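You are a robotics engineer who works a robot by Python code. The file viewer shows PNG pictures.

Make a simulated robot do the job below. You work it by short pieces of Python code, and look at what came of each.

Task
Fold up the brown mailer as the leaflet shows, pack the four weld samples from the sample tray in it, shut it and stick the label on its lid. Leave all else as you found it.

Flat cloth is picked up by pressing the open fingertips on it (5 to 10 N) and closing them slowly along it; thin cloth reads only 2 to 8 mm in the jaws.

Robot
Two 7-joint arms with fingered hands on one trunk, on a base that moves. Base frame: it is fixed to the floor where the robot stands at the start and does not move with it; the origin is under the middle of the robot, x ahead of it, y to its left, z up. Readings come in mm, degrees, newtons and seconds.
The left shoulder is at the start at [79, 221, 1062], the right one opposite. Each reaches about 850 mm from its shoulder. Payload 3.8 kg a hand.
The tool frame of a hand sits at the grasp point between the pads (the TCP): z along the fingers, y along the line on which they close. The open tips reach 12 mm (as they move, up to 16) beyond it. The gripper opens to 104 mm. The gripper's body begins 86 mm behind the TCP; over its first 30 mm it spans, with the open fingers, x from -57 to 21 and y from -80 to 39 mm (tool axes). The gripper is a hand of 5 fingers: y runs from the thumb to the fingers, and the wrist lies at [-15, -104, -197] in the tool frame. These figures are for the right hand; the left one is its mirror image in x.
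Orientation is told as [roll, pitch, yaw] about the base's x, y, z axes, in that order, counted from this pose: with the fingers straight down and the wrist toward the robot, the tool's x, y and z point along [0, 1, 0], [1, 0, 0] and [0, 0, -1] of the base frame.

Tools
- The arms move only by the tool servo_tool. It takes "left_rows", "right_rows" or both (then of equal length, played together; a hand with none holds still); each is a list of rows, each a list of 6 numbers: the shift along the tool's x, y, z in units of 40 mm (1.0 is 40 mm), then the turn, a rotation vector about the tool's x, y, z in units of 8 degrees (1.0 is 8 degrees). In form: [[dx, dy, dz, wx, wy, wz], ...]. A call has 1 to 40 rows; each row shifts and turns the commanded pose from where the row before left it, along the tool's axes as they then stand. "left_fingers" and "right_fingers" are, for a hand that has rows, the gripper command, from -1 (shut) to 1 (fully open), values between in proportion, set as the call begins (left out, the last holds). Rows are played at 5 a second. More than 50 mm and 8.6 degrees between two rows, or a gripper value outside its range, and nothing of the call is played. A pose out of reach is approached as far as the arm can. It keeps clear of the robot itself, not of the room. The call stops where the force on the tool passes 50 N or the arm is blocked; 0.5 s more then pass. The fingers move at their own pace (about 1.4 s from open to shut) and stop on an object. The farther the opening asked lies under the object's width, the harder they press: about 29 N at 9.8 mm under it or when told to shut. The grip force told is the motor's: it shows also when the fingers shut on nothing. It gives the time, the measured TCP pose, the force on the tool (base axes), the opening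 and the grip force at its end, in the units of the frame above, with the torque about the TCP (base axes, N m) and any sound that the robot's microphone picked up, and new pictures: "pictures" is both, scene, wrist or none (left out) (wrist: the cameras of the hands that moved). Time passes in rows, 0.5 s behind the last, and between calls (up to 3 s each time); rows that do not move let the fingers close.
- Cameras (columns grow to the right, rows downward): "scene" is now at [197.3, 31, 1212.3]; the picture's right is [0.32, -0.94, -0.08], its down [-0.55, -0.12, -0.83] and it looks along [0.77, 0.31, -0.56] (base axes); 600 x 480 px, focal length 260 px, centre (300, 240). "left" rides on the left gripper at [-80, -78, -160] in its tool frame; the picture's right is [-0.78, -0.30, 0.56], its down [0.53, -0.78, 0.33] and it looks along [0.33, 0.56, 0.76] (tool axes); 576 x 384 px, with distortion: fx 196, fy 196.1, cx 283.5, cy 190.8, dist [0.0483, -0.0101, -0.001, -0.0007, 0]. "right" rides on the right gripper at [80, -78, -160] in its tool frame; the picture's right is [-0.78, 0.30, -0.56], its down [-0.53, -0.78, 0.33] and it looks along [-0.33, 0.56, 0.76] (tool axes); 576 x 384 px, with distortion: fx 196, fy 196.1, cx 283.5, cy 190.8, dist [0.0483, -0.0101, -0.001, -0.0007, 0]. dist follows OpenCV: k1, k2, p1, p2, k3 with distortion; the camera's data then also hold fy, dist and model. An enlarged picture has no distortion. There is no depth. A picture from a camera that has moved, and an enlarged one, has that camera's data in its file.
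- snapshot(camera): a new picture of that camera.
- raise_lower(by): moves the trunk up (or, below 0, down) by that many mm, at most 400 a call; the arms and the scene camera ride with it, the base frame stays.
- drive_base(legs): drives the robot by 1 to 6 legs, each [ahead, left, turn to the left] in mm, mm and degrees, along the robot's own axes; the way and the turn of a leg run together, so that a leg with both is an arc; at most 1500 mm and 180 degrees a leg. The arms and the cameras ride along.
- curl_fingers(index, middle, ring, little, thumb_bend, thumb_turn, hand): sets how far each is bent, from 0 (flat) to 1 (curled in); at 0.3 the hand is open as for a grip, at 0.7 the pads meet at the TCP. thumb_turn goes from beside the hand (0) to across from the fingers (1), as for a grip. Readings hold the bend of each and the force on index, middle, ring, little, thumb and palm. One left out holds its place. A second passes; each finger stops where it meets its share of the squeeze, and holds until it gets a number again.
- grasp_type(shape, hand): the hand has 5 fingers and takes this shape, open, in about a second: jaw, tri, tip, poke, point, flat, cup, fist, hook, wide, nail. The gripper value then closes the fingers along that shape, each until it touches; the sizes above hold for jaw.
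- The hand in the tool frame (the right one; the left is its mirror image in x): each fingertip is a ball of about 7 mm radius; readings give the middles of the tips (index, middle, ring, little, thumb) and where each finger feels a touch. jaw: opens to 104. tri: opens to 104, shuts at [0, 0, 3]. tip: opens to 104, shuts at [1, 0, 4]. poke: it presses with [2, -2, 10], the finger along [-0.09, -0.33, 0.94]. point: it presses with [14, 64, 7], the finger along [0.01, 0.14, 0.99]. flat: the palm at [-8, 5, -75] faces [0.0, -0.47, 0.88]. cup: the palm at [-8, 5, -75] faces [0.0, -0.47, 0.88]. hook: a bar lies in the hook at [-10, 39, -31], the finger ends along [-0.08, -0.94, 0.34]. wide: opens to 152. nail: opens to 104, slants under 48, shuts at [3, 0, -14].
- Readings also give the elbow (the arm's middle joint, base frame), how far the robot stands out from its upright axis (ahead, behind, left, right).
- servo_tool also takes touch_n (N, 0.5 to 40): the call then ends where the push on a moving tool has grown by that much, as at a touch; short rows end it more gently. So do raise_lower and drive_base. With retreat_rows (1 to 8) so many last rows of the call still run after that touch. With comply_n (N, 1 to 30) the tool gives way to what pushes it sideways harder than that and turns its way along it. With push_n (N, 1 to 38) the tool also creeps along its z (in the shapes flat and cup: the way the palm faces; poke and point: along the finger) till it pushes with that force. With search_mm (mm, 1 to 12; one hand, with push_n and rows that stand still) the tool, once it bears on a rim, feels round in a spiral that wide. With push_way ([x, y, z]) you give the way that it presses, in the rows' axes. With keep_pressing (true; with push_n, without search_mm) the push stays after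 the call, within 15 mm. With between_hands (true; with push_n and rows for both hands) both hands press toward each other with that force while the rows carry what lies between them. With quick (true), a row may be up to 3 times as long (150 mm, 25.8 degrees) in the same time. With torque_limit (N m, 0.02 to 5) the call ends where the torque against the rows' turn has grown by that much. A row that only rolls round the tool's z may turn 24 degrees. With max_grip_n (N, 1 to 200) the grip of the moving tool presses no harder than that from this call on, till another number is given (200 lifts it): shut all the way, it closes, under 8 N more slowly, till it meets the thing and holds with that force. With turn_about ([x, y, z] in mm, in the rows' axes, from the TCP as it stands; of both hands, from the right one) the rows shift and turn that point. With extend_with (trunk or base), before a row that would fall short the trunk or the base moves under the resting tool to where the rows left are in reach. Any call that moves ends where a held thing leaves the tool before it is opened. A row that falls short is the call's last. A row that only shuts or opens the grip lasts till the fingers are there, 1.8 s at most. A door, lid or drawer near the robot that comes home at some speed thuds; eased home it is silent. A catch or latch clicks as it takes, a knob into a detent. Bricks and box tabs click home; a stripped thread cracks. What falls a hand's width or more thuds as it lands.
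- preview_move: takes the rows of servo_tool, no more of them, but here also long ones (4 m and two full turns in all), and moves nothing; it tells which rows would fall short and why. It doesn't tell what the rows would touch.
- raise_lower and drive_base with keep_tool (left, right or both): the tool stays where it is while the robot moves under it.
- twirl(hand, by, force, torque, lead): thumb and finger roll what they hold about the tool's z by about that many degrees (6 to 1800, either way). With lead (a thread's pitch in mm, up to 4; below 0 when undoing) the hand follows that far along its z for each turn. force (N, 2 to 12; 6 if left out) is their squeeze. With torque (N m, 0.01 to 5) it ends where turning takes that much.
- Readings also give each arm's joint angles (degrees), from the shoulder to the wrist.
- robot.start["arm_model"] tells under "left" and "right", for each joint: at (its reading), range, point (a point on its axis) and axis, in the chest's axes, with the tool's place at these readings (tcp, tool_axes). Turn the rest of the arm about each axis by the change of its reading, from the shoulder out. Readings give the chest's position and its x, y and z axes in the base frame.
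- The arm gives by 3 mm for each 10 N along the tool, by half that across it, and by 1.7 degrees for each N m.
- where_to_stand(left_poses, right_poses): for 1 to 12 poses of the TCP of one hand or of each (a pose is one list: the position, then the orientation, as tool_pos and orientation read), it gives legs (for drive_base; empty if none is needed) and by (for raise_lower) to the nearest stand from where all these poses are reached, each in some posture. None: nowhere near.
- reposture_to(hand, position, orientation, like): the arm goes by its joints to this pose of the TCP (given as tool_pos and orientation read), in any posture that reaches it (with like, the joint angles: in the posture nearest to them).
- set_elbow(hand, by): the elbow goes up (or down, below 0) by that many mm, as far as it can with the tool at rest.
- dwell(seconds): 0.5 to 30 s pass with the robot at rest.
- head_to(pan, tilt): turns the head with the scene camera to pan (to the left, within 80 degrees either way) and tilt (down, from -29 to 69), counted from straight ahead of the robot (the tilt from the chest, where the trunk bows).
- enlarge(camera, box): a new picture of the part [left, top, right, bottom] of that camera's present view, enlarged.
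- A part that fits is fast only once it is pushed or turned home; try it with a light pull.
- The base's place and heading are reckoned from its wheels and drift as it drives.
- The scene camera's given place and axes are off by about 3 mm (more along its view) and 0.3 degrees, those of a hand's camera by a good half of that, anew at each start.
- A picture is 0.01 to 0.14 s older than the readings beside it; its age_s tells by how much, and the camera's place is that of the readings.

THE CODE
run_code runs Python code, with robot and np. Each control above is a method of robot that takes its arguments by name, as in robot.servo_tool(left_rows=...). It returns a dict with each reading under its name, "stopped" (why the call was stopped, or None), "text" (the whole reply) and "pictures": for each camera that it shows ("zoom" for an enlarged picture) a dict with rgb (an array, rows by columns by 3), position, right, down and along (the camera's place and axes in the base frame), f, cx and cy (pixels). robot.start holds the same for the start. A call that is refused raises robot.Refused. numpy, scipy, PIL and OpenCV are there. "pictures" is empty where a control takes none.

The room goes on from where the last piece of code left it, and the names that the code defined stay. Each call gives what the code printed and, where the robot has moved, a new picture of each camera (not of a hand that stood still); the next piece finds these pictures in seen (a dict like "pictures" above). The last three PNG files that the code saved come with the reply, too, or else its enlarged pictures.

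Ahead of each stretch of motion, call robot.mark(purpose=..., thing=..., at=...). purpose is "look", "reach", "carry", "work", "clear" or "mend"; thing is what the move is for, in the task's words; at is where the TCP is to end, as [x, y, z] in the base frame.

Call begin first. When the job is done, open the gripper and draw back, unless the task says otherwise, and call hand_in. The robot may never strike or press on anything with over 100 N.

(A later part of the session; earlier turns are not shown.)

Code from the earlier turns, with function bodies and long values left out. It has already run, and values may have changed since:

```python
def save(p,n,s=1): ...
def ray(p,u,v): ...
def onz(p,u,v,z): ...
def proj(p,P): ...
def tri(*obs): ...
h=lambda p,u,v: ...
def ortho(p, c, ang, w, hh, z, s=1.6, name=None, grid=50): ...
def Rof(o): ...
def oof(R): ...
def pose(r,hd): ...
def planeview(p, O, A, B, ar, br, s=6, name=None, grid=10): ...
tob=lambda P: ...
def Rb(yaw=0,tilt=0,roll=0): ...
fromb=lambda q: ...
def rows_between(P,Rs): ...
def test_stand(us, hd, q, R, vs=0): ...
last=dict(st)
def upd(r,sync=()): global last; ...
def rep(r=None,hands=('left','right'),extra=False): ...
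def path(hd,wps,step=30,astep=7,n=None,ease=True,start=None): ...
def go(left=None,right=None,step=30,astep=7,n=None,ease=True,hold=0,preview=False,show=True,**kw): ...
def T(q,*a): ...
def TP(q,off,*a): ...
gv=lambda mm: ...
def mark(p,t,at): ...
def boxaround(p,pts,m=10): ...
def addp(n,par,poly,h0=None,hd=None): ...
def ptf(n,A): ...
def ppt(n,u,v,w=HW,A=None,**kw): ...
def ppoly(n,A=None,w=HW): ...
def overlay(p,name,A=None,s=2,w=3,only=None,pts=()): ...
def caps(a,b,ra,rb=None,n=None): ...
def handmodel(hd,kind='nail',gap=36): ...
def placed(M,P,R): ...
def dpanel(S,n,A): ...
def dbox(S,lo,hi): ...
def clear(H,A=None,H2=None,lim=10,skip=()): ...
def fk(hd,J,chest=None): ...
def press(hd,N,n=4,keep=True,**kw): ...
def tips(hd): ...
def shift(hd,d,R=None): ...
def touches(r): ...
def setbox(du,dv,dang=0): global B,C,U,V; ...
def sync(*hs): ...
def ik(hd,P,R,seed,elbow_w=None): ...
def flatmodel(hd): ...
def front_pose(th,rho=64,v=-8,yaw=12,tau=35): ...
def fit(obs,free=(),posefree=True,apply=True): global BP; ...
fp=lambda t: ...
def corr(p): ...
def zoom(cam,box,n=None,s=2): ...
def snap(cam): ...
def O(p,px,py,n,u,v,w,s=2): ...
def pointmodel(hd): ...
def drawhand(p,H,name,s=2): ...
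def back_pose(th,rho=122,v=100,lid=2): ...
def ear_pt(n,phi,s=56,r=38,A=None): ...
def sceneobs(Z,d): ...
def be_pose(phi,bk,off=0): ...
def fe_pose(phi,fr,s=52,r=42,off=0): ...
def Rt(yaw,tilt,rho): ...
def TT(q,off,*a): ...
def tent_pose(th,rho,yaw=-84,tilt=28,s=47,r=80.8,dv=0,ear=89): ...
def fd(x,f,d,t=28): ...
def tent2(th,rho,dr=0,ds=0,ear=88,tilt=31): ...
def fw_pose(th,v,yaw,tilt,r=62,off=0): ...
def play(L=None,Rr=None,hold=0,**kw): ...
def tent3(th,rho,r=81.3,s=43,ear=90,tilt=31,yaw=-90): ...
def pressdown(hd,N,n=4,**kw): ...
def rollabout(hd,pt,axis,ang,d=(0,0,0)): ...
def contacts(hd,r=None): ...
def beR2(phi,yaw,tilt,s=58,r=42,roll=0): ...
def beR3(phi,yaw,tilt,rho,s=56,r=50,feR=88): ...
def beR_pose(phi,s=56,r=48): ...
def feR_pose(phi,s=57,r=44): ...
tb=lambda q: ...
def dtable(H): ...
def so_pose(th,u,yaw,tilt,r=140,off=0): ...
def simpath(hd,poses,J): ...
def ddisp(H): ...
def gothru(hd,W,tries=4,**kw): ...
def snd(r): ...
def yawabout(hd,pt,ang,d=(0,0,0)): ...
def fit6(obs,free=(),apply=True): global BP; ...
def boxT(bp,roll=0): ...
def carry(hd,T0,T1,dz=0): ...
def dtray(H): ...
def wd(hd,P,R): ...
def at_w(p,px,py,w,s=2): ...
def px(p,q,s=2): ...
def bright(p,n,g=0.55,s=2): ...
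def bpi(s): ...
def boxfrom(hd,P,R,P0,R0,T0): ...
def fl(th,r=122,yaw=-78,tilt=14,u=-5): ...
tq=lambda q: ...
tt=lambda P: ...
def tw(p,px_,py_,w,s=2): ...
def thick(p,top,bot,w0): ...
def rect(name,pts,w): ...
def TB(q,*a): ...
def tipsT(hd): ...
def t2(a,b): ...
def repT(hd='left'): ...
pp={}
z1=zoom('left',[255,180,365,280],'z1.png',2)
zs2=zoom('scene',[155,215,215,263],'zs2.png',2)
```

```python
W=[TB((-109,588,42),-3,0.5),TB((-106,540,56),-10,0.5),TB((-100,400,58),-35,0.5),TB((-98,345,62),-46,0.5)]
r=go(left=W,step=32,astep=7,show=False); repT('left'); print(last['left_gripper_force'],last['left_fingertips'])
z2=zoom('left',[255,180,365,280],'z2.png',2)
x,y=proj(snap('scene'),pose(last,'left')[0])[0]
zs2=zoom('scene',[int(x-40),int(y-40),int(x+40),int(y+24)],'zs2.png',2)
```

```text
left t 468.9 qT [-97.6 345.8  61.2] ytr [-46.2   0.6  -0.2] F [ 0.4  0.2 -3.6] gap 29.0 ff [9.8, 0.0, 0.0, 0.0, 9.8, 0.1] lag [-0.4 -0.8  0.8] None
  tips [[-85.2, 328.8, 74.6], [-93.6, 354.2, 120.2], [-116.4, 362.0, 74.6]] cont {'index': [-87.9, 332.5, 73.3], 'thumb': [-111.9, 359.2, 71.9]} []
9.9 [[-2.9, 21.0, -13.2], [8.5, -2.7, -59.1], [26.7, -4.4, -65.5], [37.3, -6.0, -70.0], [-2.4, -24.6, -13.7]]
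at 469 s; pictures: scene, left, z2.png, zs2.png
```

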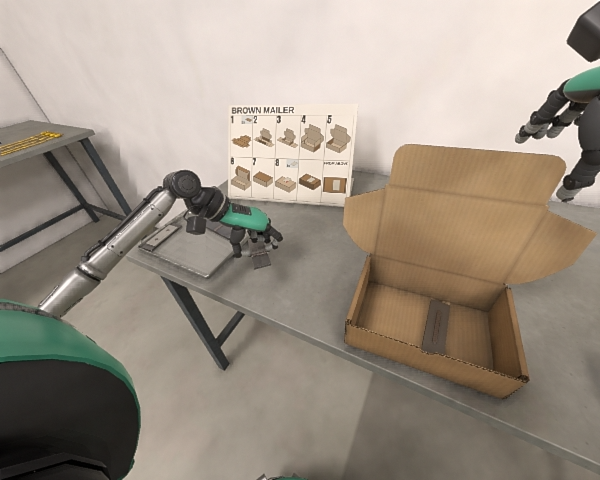

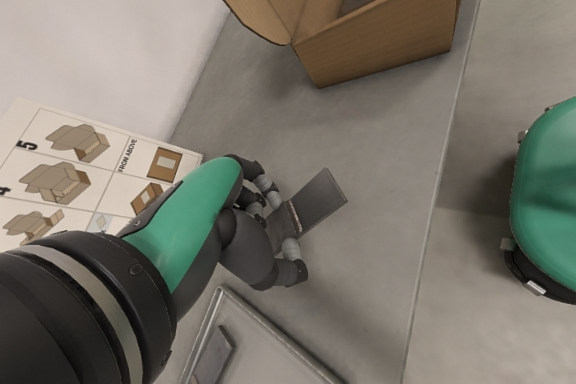

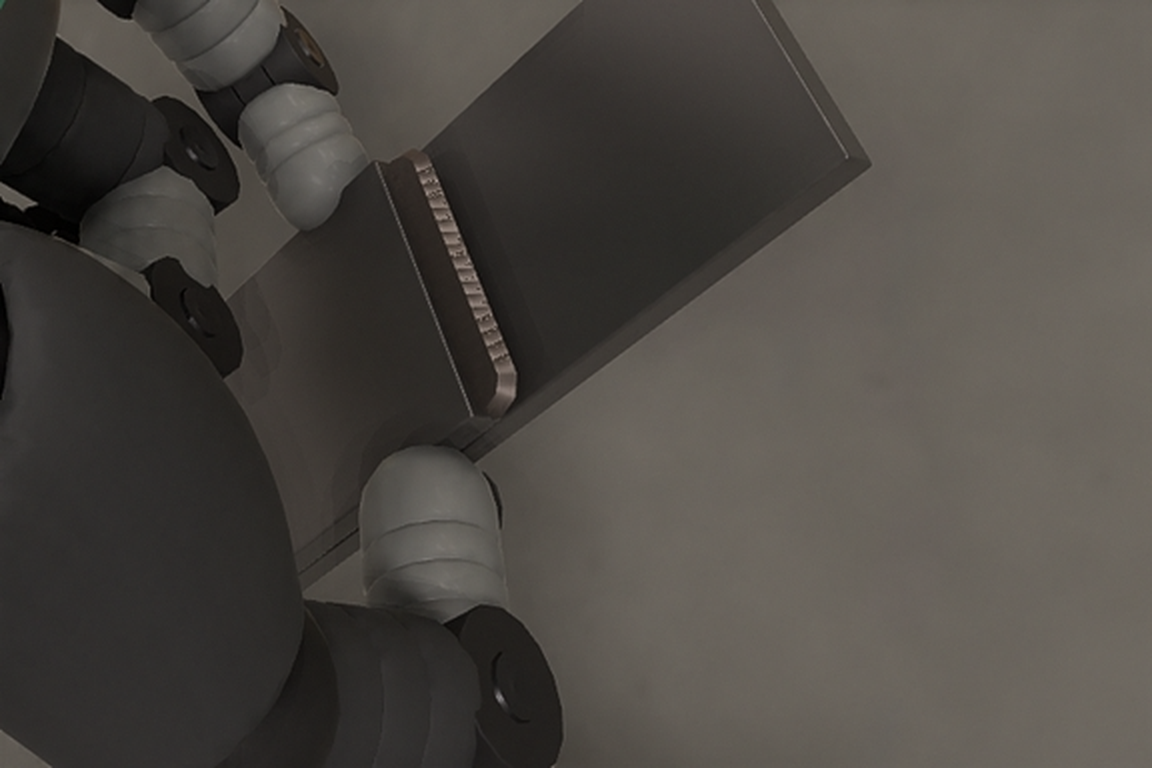

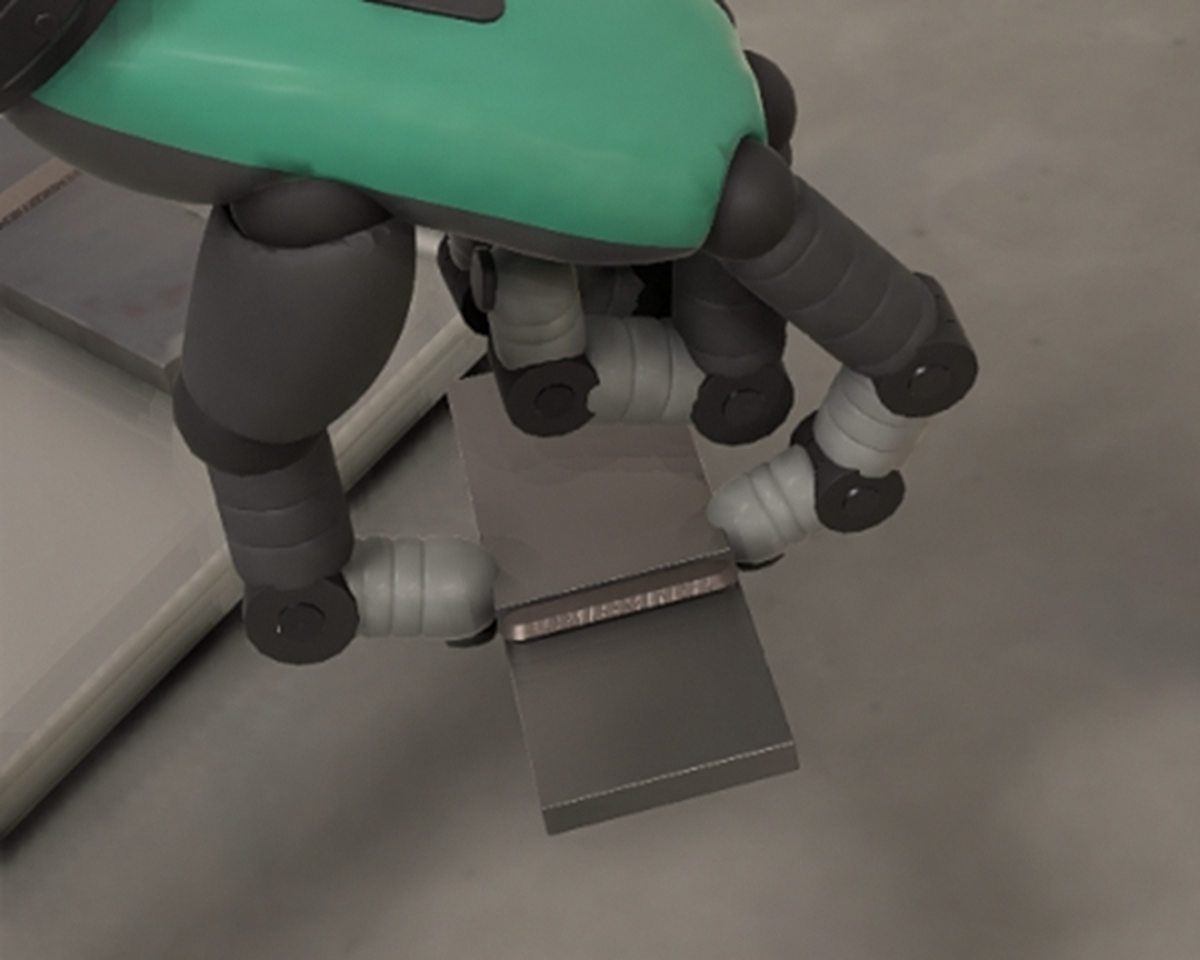

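```python
mark('carry','weld sample',fromb((4,-42,1)))
W=[TB((-98,300,84),-55,0.5),T((-4,215,122),-76,0.5),T((3,150,130),-88,0.5),T((4,70,124),-90,0.5),T((4,32,98),-90,0.5),T((4,26,60),-90,0.5),T((4,26,30),-90,0.5)]
r=go(left=W,step=30,astep=7,show=False); rep(hands=('left',))
if not r['stopped']:
    r=go(left=[T((4,25,2),-90,0.5)],step=8,show=False); rep(hands=('left',)); print(tips('left')[[0,4]],contacts('left'))
z2=zoom('left',[200,110,420,330],'z2.png',2)
zb=zoom('scene',[330,230,560,410],'zb.png',2)
```

```text
> left joints allow a turn about the tool's z of: [140.0, -120.0]
left t 472.5 q [ 2.5 23.8 31.7] yaw,tilt,roll [-89.6   0.4  -0.4] F [-0.5 -0.1 -2.2] gap 28.4 ff [9.6, 0.0, 0.1, 0.0, 9.6, 0.0] lag [ 1.5  2.2 -1.7]
  > left joints allow a turn about the tool's z of: [140.0, -130.0]
left t 473.9 q [ 1.9 24.9  2.3] yaw,tilt,roll [-89.7   0.5  -0.3] F [-0.8 -0.2 -1.4] gap 28.4 ff [9.8, 0.0, 0.0, 0.1, 9.9, 0.0] lag [ 2.1  0.1 -0.3]
[[-0.8  4.  15.7]
 [-0.5 49.6 15.8]] {'index': array([ 1.5,  7.3, 13.4]), 'thumb': array([ 1.8, 43.1, 14. ])}
at 474 s; pictures: scene, left, z2.png, zb.png
```

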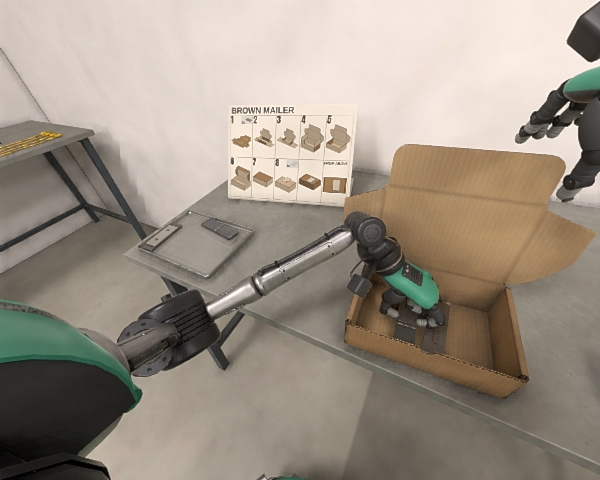

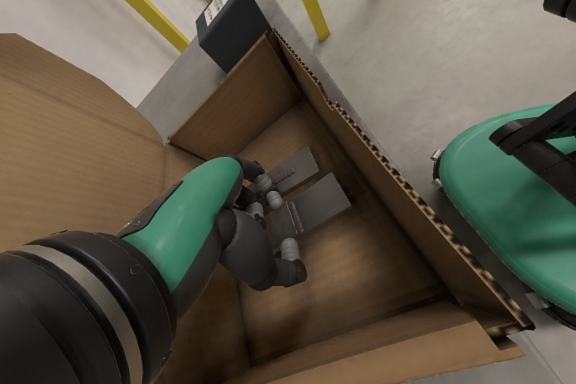

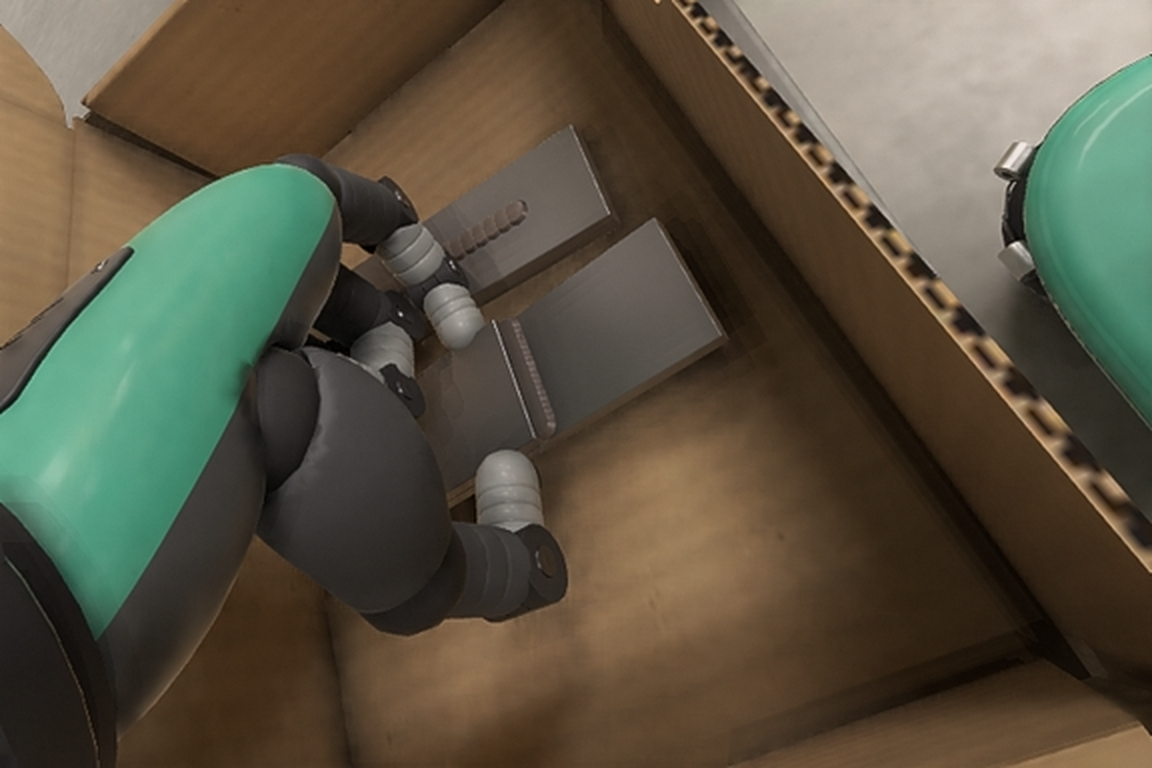

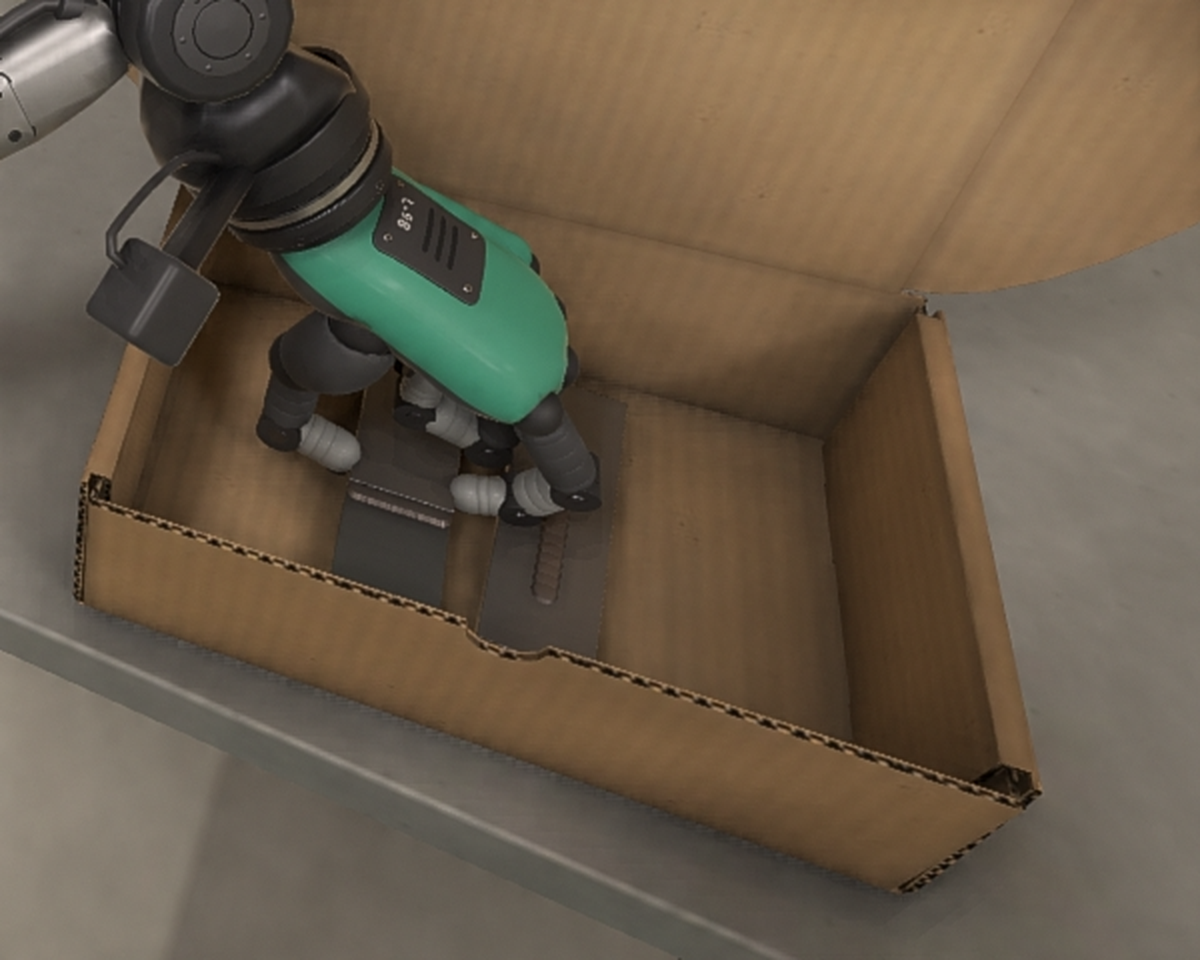

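```python
r=go(left=[T((5,15,0.3),-90,0.5),T((6,-36,0.3),-90,0.5)],step=11,show=False); rep(hands=('left',)); print(tips('left')[[0,4]],contacts('left'))
z2=zoom('left',[200,110,420,330],'z2.png',2)
zb=zoom('scene',[330,230,560,410],'zb.png',2)
```

```text
> left joints allow a turn about the tool's z of: [130.0, -130.0]
left t 475.5 q [  4.9 -36.    3.4] yaw,tilt,roll [-90.2   0.7  -0.3] F [-0.3  2.5 -0.4] gap 28.5 ff [13.7, 0.0, 0.0, 0.0, 11.7, 0.0] lag [ 1.1 -0.  -3.1]
[[  2.  -56.8  16.9]
 [  2.6 -11.2  16.8]] {'index': array([  3.9, -54.3,  12.8]), 'thumb': array([  4.9, -16. ,  14.4])}
at 476 s; pictures: scene, left, z2.png, zb.png
```

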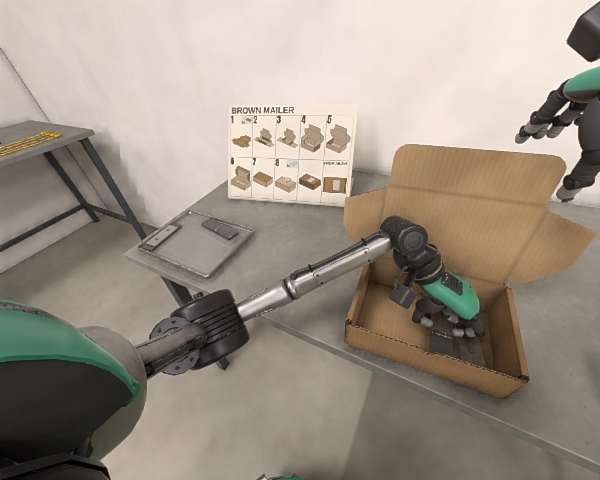

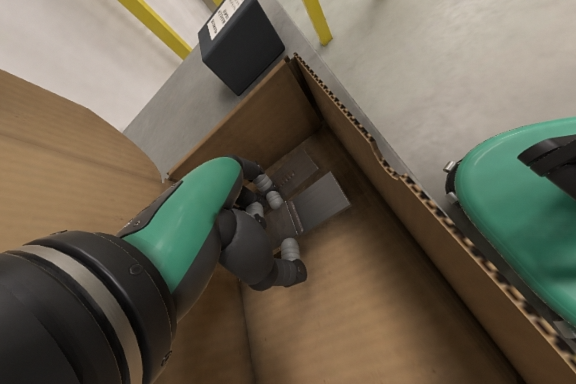

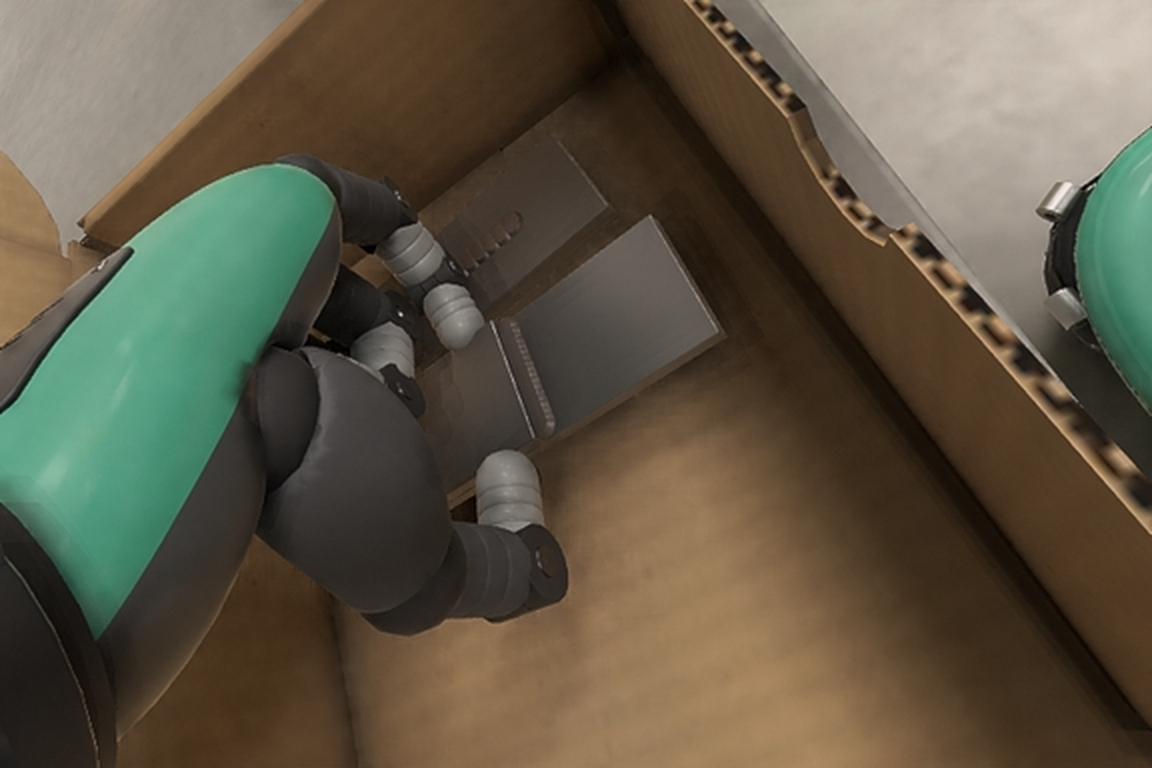

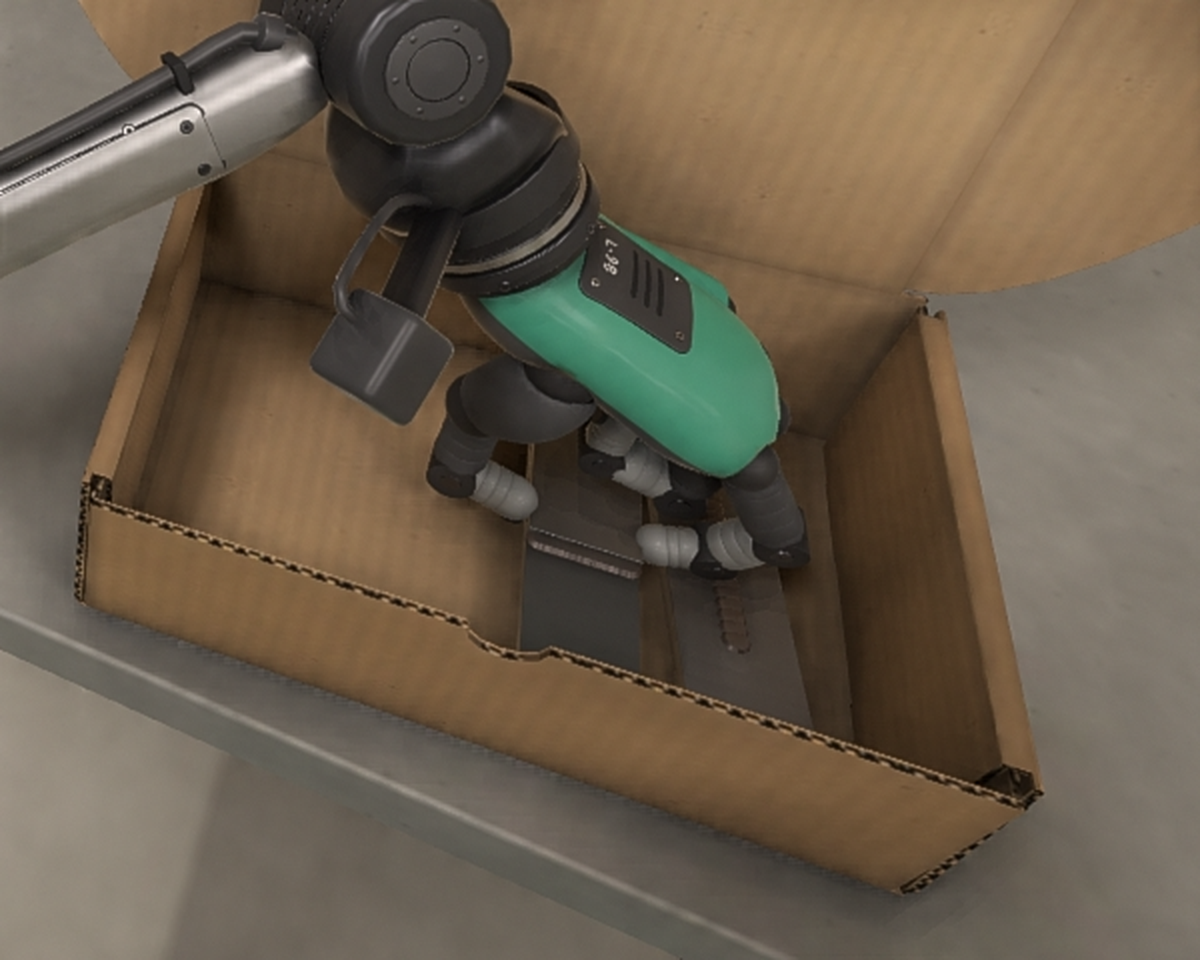

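```python
print('B corners',at_w(z2,554,137,10),at_w(z2,608,207,10),'C',at_w(z2,650,215,10),at_w(z2,721,331,10))
r=go(left=[T((6,-34,-1.5),-90,0.5)],n=1,show=False)
mark('reach','weld sample',tq((-25,558,10)))
r=go(left=[T((6,-32.5,-1.0),-90,0.5)],n=1,hold=1,left_fingers=-0.22,show=False); rep(hands=('left',))
W=[T((6,-32,25),-90,0.5),T((5,-25,80),-90,0.5),T((3,20,108),-90,0.5),T((0,140,110),-82,0.5),TB((-95,330,100),-48,0.5),TB((-40,500,65),-15,0.5),TB((-26,552,45),-9.4,0.5),TB((-25,558,34),-9.4,0.5)]
r=go(left=W,step=40,astep=8,show=False); repT('left')
zg=zoom('left',[200,100,400,300],'zg.png',2)
zs=zoom('scene',[180,200,260,264],'zs.png',2)
zr=zoom('right',[0,150,260,384],'zr.png',2)
```

```text
B corners [ -45.6 -101.4   10. ] [-49.6 -69.   10. ] C [-58.  -59.4  10. ] [-58.4 -22.4  10. ]
  > left joints allow a turn about the tool's z of: [130.0, -130.0]
left t 476.9 q [  3.9 -32.7   3. ] yaw,tilt,roll [-90.2   0.9  -0.1] F [-1.3  0.7  2.3] gap 36.9 ff [3.4, 0.0, 0.0, 0.0, 0.1, 0.0] lag [ 2.1  0.2 -4. ]
left t 481.2 qT [-26.  560.2  34.8] ytr [-9.4  0.2 -0.2] F [-0.8 -0.4  1. ] gap 40.6 ff [0.0, 0.0, 0.0, 0.0, 0.0, 0.1] lag [ 1.  -2.2 -0.8] None
  tips [[-0.0, 553.7, 49.1], [-28.4, 569.7, 81.7], [-53.4, 562.8, 49.6]] cont {} []
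at 481 s; pictures: scene, left, zg.png, zs.png, zr.png
```

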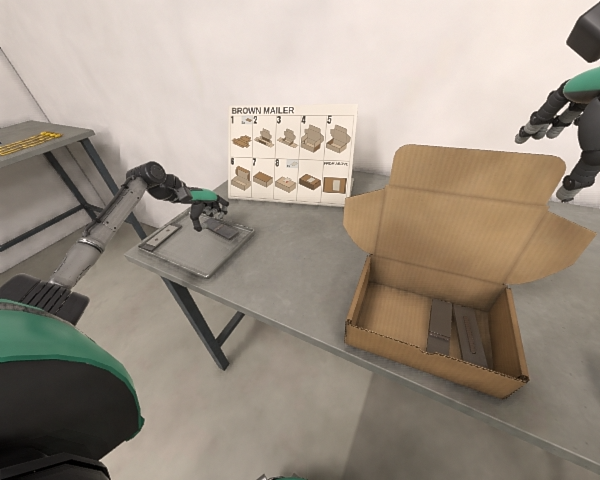

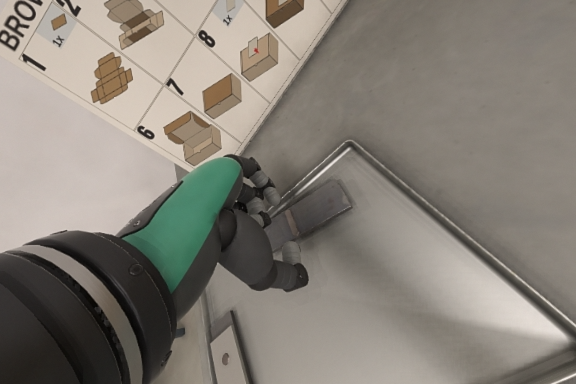

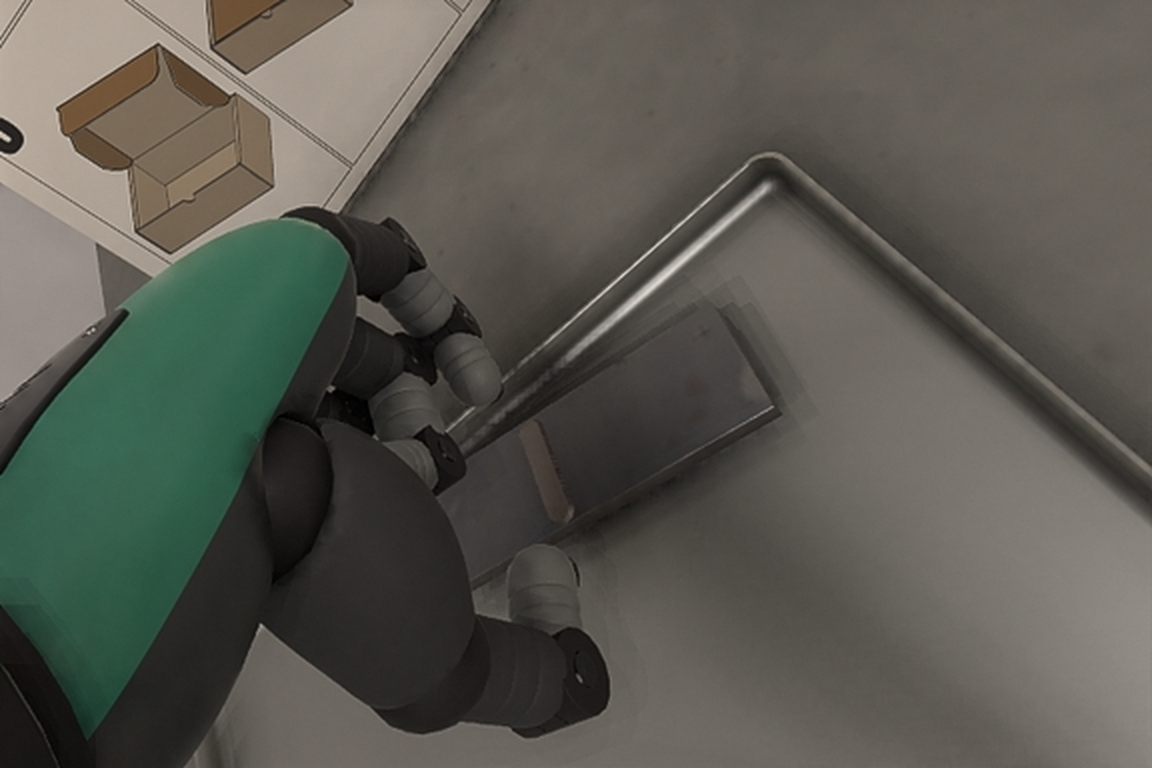

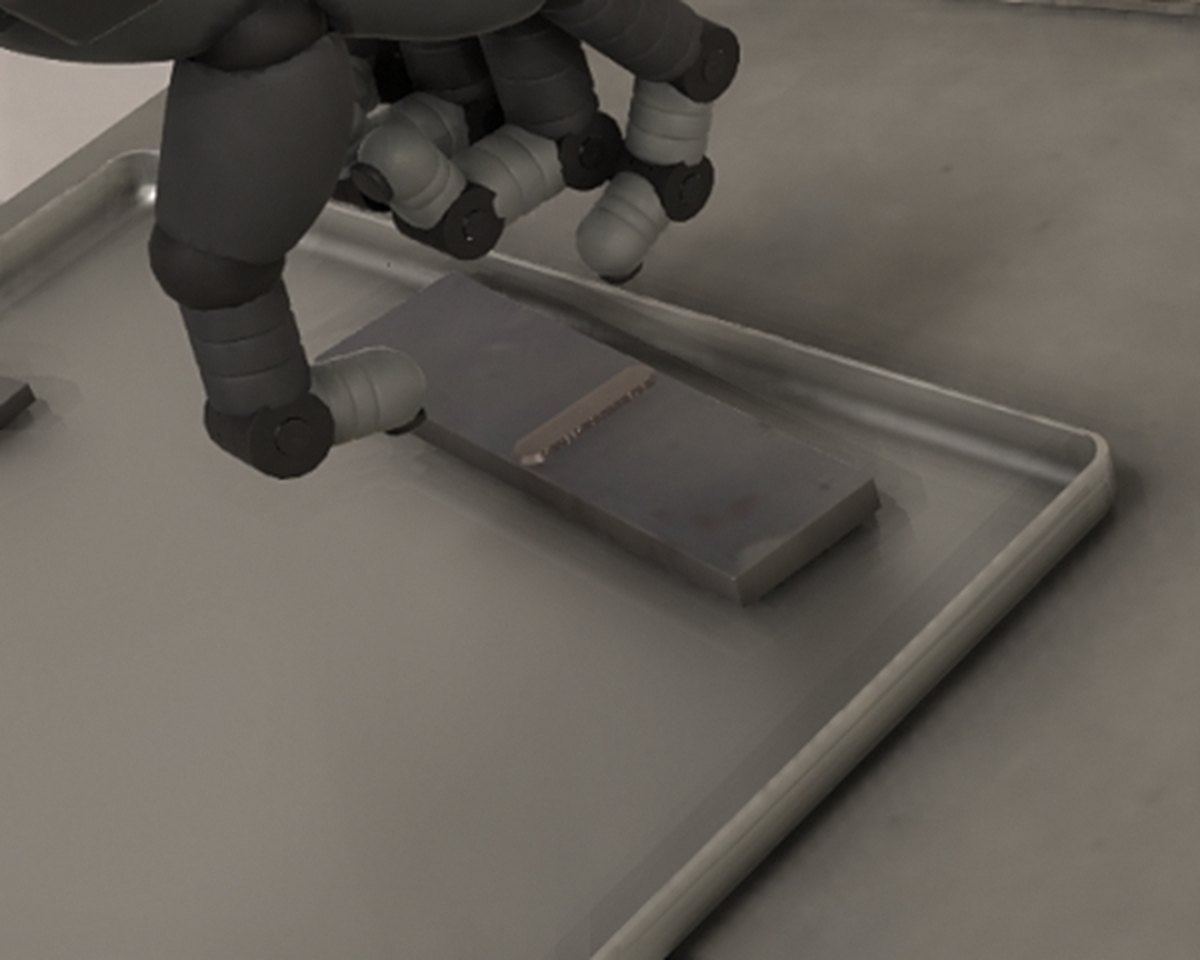

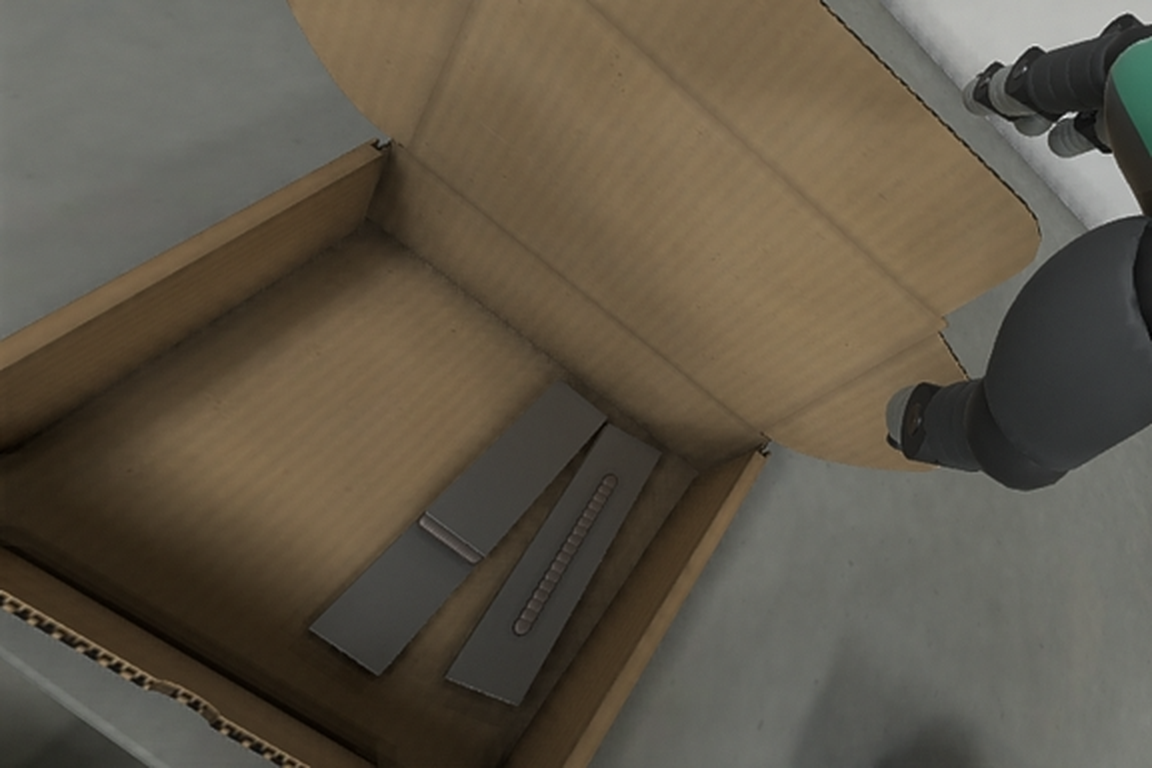

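```python
print('C',[at_w(zr,x,y,w).tolist() for x,y,w in [(309,629,7.5),(378,674,7.5),(606,417,12),(561,381,12)]])
print('B',[at_w(zr,x,y,10).tolist() for x,y in [(446,677),(517,706),(661,450),(608,423)]])
for nm,a,b in [('near right',(773,407),(734,577)),('far right',(709,299),(873,477)),('bead near',(562,519),(524,458)),('bead far',(527,424),(648,372)),('rim corner',(765,155),(1096,432))]:
    print(nm,t2((zg,*a),(zs,*b)),tw(zg,*a,8.5).round(1))
print('left far',tw(zs,456,270,8.5).round(1),'left near',tw(zs,318,358,8.5).round(1))
print('rim',[tw(zg,x,y,13).round(1).tolist() for x,y in [(700,213),(600,298),(520,366)]],[tw(zs,x,y,13).round(1).tolist() for x,y in [(700,315),(900,373)]])
```

```text
C [[-58.7, -14.5, 7.5], [-58.9, -48.8, 7.5], [69.7, -51.2, 12.0], [70.2, -18.5, 12.0]]
B [[-49.1, -72.4, 10.0], [-44.6, -106.6, 10.0], [74.4, -89.0, 10.0], [68.6, -54.5, 10.0]]
near right (array([-38.2, 500.7,   9.6]), [0.8, 0.8]) [-38.5 501.    8.5]
far right (array([ -2.5, 495. ,   8.9]), [0.3, 0.3]) [ -2.6 495.1   8.5]
bead near (array([-25.5, 564.1,   9.6]), [0.7, 0.7]) [-25.8 564.8   8.5]
bead far (array([  6.2, 559.3,   9.2]), [0.8, 0.8]) [  5.8 559.6   8.5]
rim corner (array([ 19.9, 457.6,  13.2]), [1.6, 1.6]) [ 21.5 457.1   8.5]
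left far [ 20.1 623.    8.5] left near [-14.8 629.    8.5]
rim [[18.2, 481.1, 13.0], [19.4, 518.3, 13.0], [20.5, 550.5, 13.0]] [[22.9, 557.7, 13.0], [22.9, 506.5, 13.0]]
at 481 s; pictures: none, as the robot has not moved
```

```python
r=go(left=[TB((-24.5,560,17),-9.6,0.5)],n=3,ease=False,left_fingers=0.12,show=False); repT('left')
r=go(left=[TB((-24.7,560,6),-9.6,0.5)],step=3,ease=False,touch_n=2,show=False); repT('left')
zs=zoom('scene',[195,210,255,258],'zs.png',2)
```

```text
left t 482.2 qT [-24.7 561.2  16.7] ytr [-9.4  0.2  0. ] F [-0.4 -0.4 -0.8] gap 57.9 ff [0.0, 0.0, 0.0, 0.0, 0.0, 0.0] lag [ 0.2 -1.2  0.3] None
  tips [[10.6, 555.2, 22.6], [-27.1, 570.5, 63.6], [-61.4, 567.2, 23.2]] cont {} []
left t 483.8 qT [-24.5 560.    7.9] ytr [-9.4  0.4  0. ] F [-0.8  0.1  0.8] gap 57.9 ff [2.3, 0.1, 0.0, 0.1, 0.1, 0.1] lag [0. 0. 0.] stopped in row 4 (left hand): the force on the tool changed by as much as was asked; the commanded pose now lies on the row's line, as far along as the tool got
  tips [[11.3, 553.7, 15.9], [-27.1, 569.4, 54.8], [-61.3, 566.0, 14.2]] cont {'index': [16.6, 554.4, 13.2]} []
at 484 s; pictures: scene, left, zs.png
```

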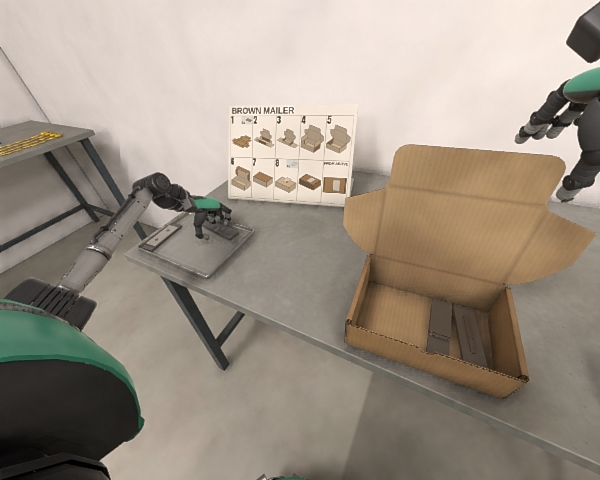

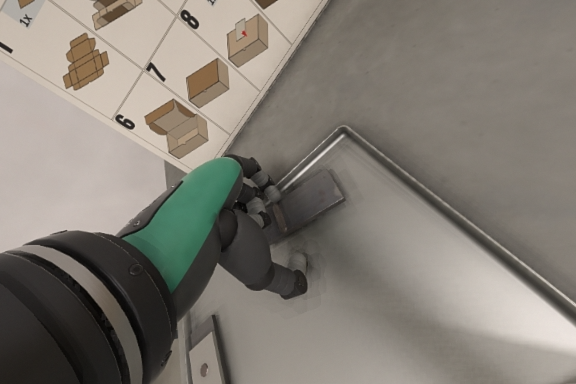

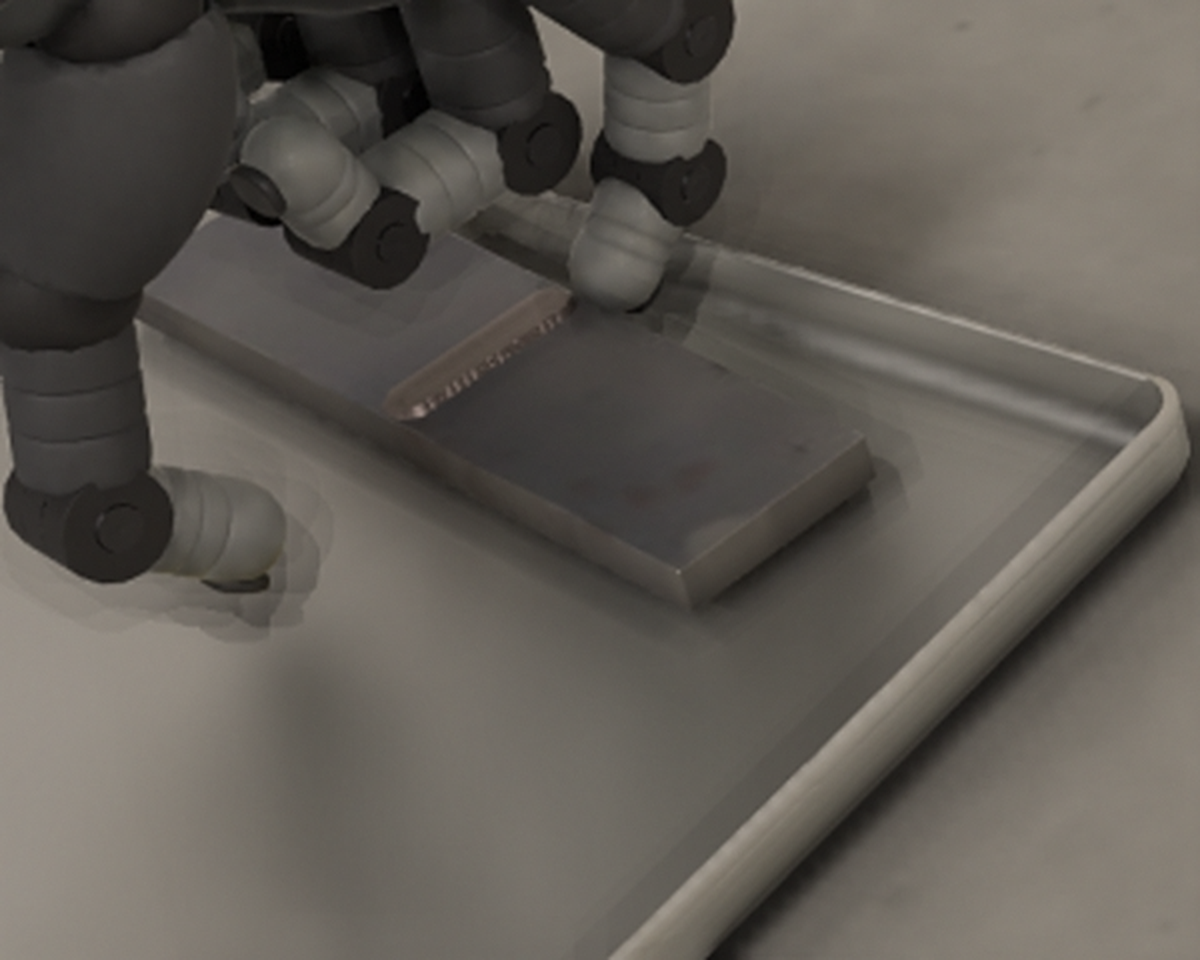

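```python
r=go(left=[TB((-29,561,7.0),-9.6,0.3),TB((-50,565.5,7.2),-9.6,0.3)],step=7,ease=False,show=False); repT('left')
zg=zoom('left',[240,140,380,270],'zg.png',2)
zs=zoom('scene',[185,210,250,262],'zs.png',2)
```

```text
left t 485.6 qT [-51.2 565.4  10. ] ytr [-9.9  0.5  0. ] F [ 0.9 -1.5  1.6] gap 58.1 ff [1.9, 0.1, 0.1, 0.0, 0.1, 0.0] lag [ 1.2  0.1 -2.8] None
  tips [[-15.4, 558.7, 18.0], [-53.8, 574.7, 56.9], [-87.9, 571.7, 16.3]] cont {'index': [-19.1, 560.9, 13.0]} []
at 486 s; pictures: scene, left, zg.png, zs.png
```

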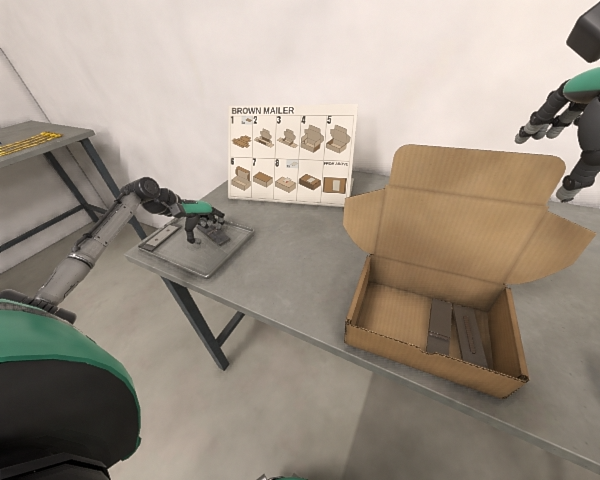

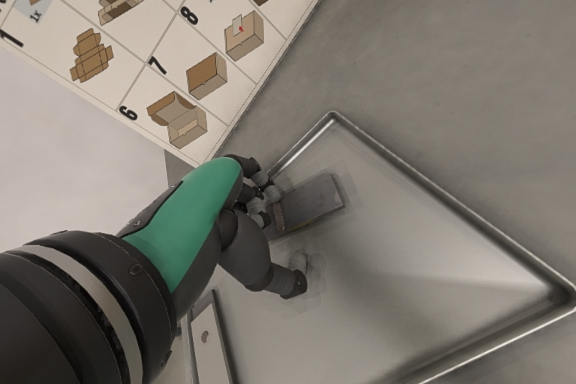

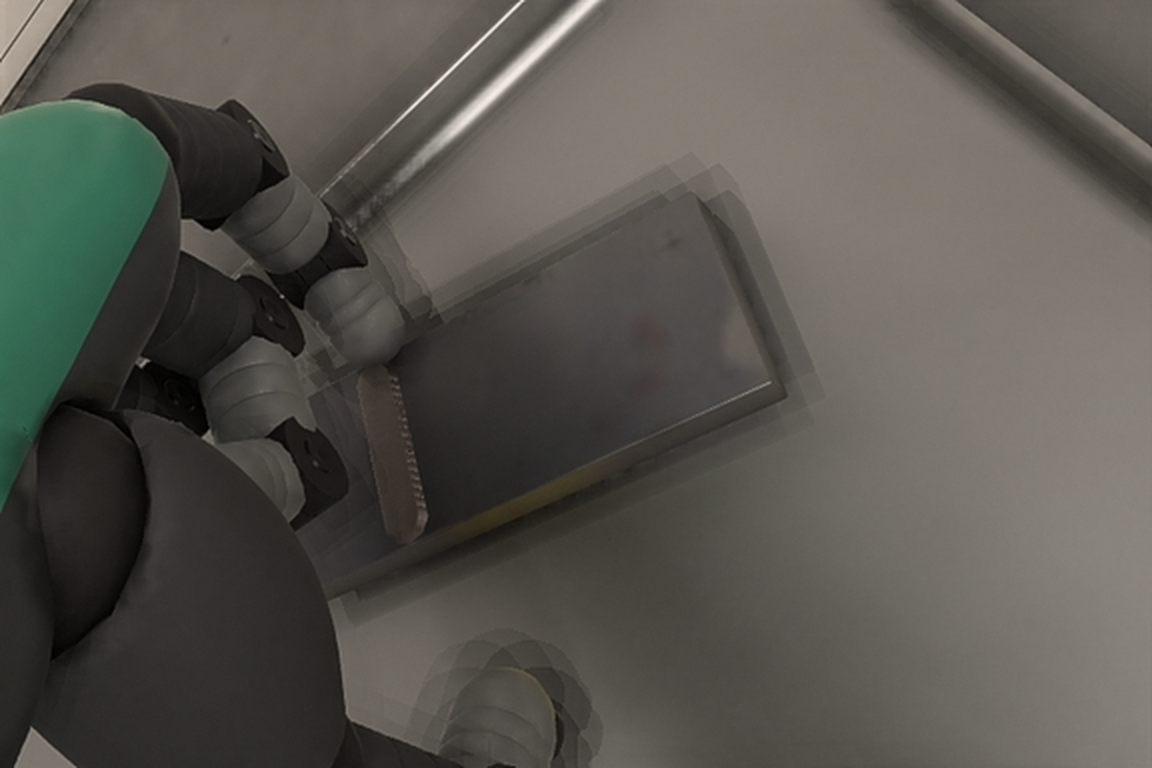

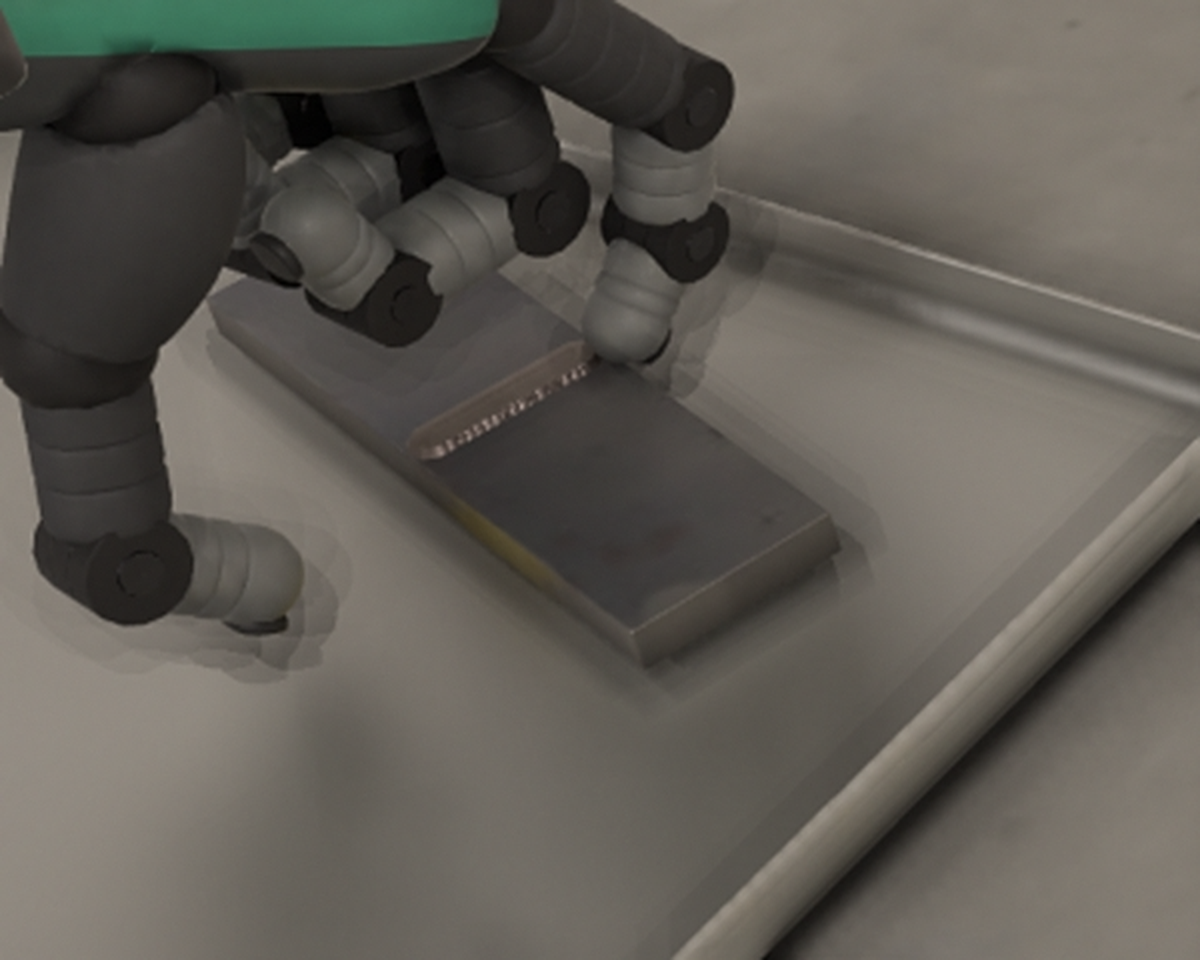

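```python
pp={}
for nm,a,b in [('near right',(771,382),(633,630)),('far right',(694,193),(828,514)),('bead near',(408,535),(420,450)),('bead far',(374,368),(578,347))]:
    pp[nm]=t2((zg,*a),(zs,*b)); print(nm,pp[nm],tw(zg,*a,9.5).round(1))
print('bottom',t2((zg,786,397),(zs,643,668)))
print('left near',tw(zs,208,300,9).round(1),tw(zs,633,630,9).round(1),tw(zs,420,450,10).round(1))
```

```text
near right (array([-67.3, 511.4,   8.6]), [0.9, 0.9]) [-68.7 511.5   9.5]
far right (array([-33.3, 501.5,   7.7]), [0.8, 0.8]) [-35.5 501.6   9.5]
bead near (array([-46.6, 573.7,   7.8]), [1.0, 1.0]) [-48.8 573.    9.5]
bead far (array([-19. , 563. ,  11.7]), [0.5, 0.5]) [-18.  563.8   9.5]
bottom (array([-67.5, 511.6,   1.3]), [0.7, 0.7])
left near [-30.2 634.2   9. ] [-66.5 511.1   9. ] [-47.2 571.3  10. ]
at 486 s; pictures: none, as the robot has not moved
```

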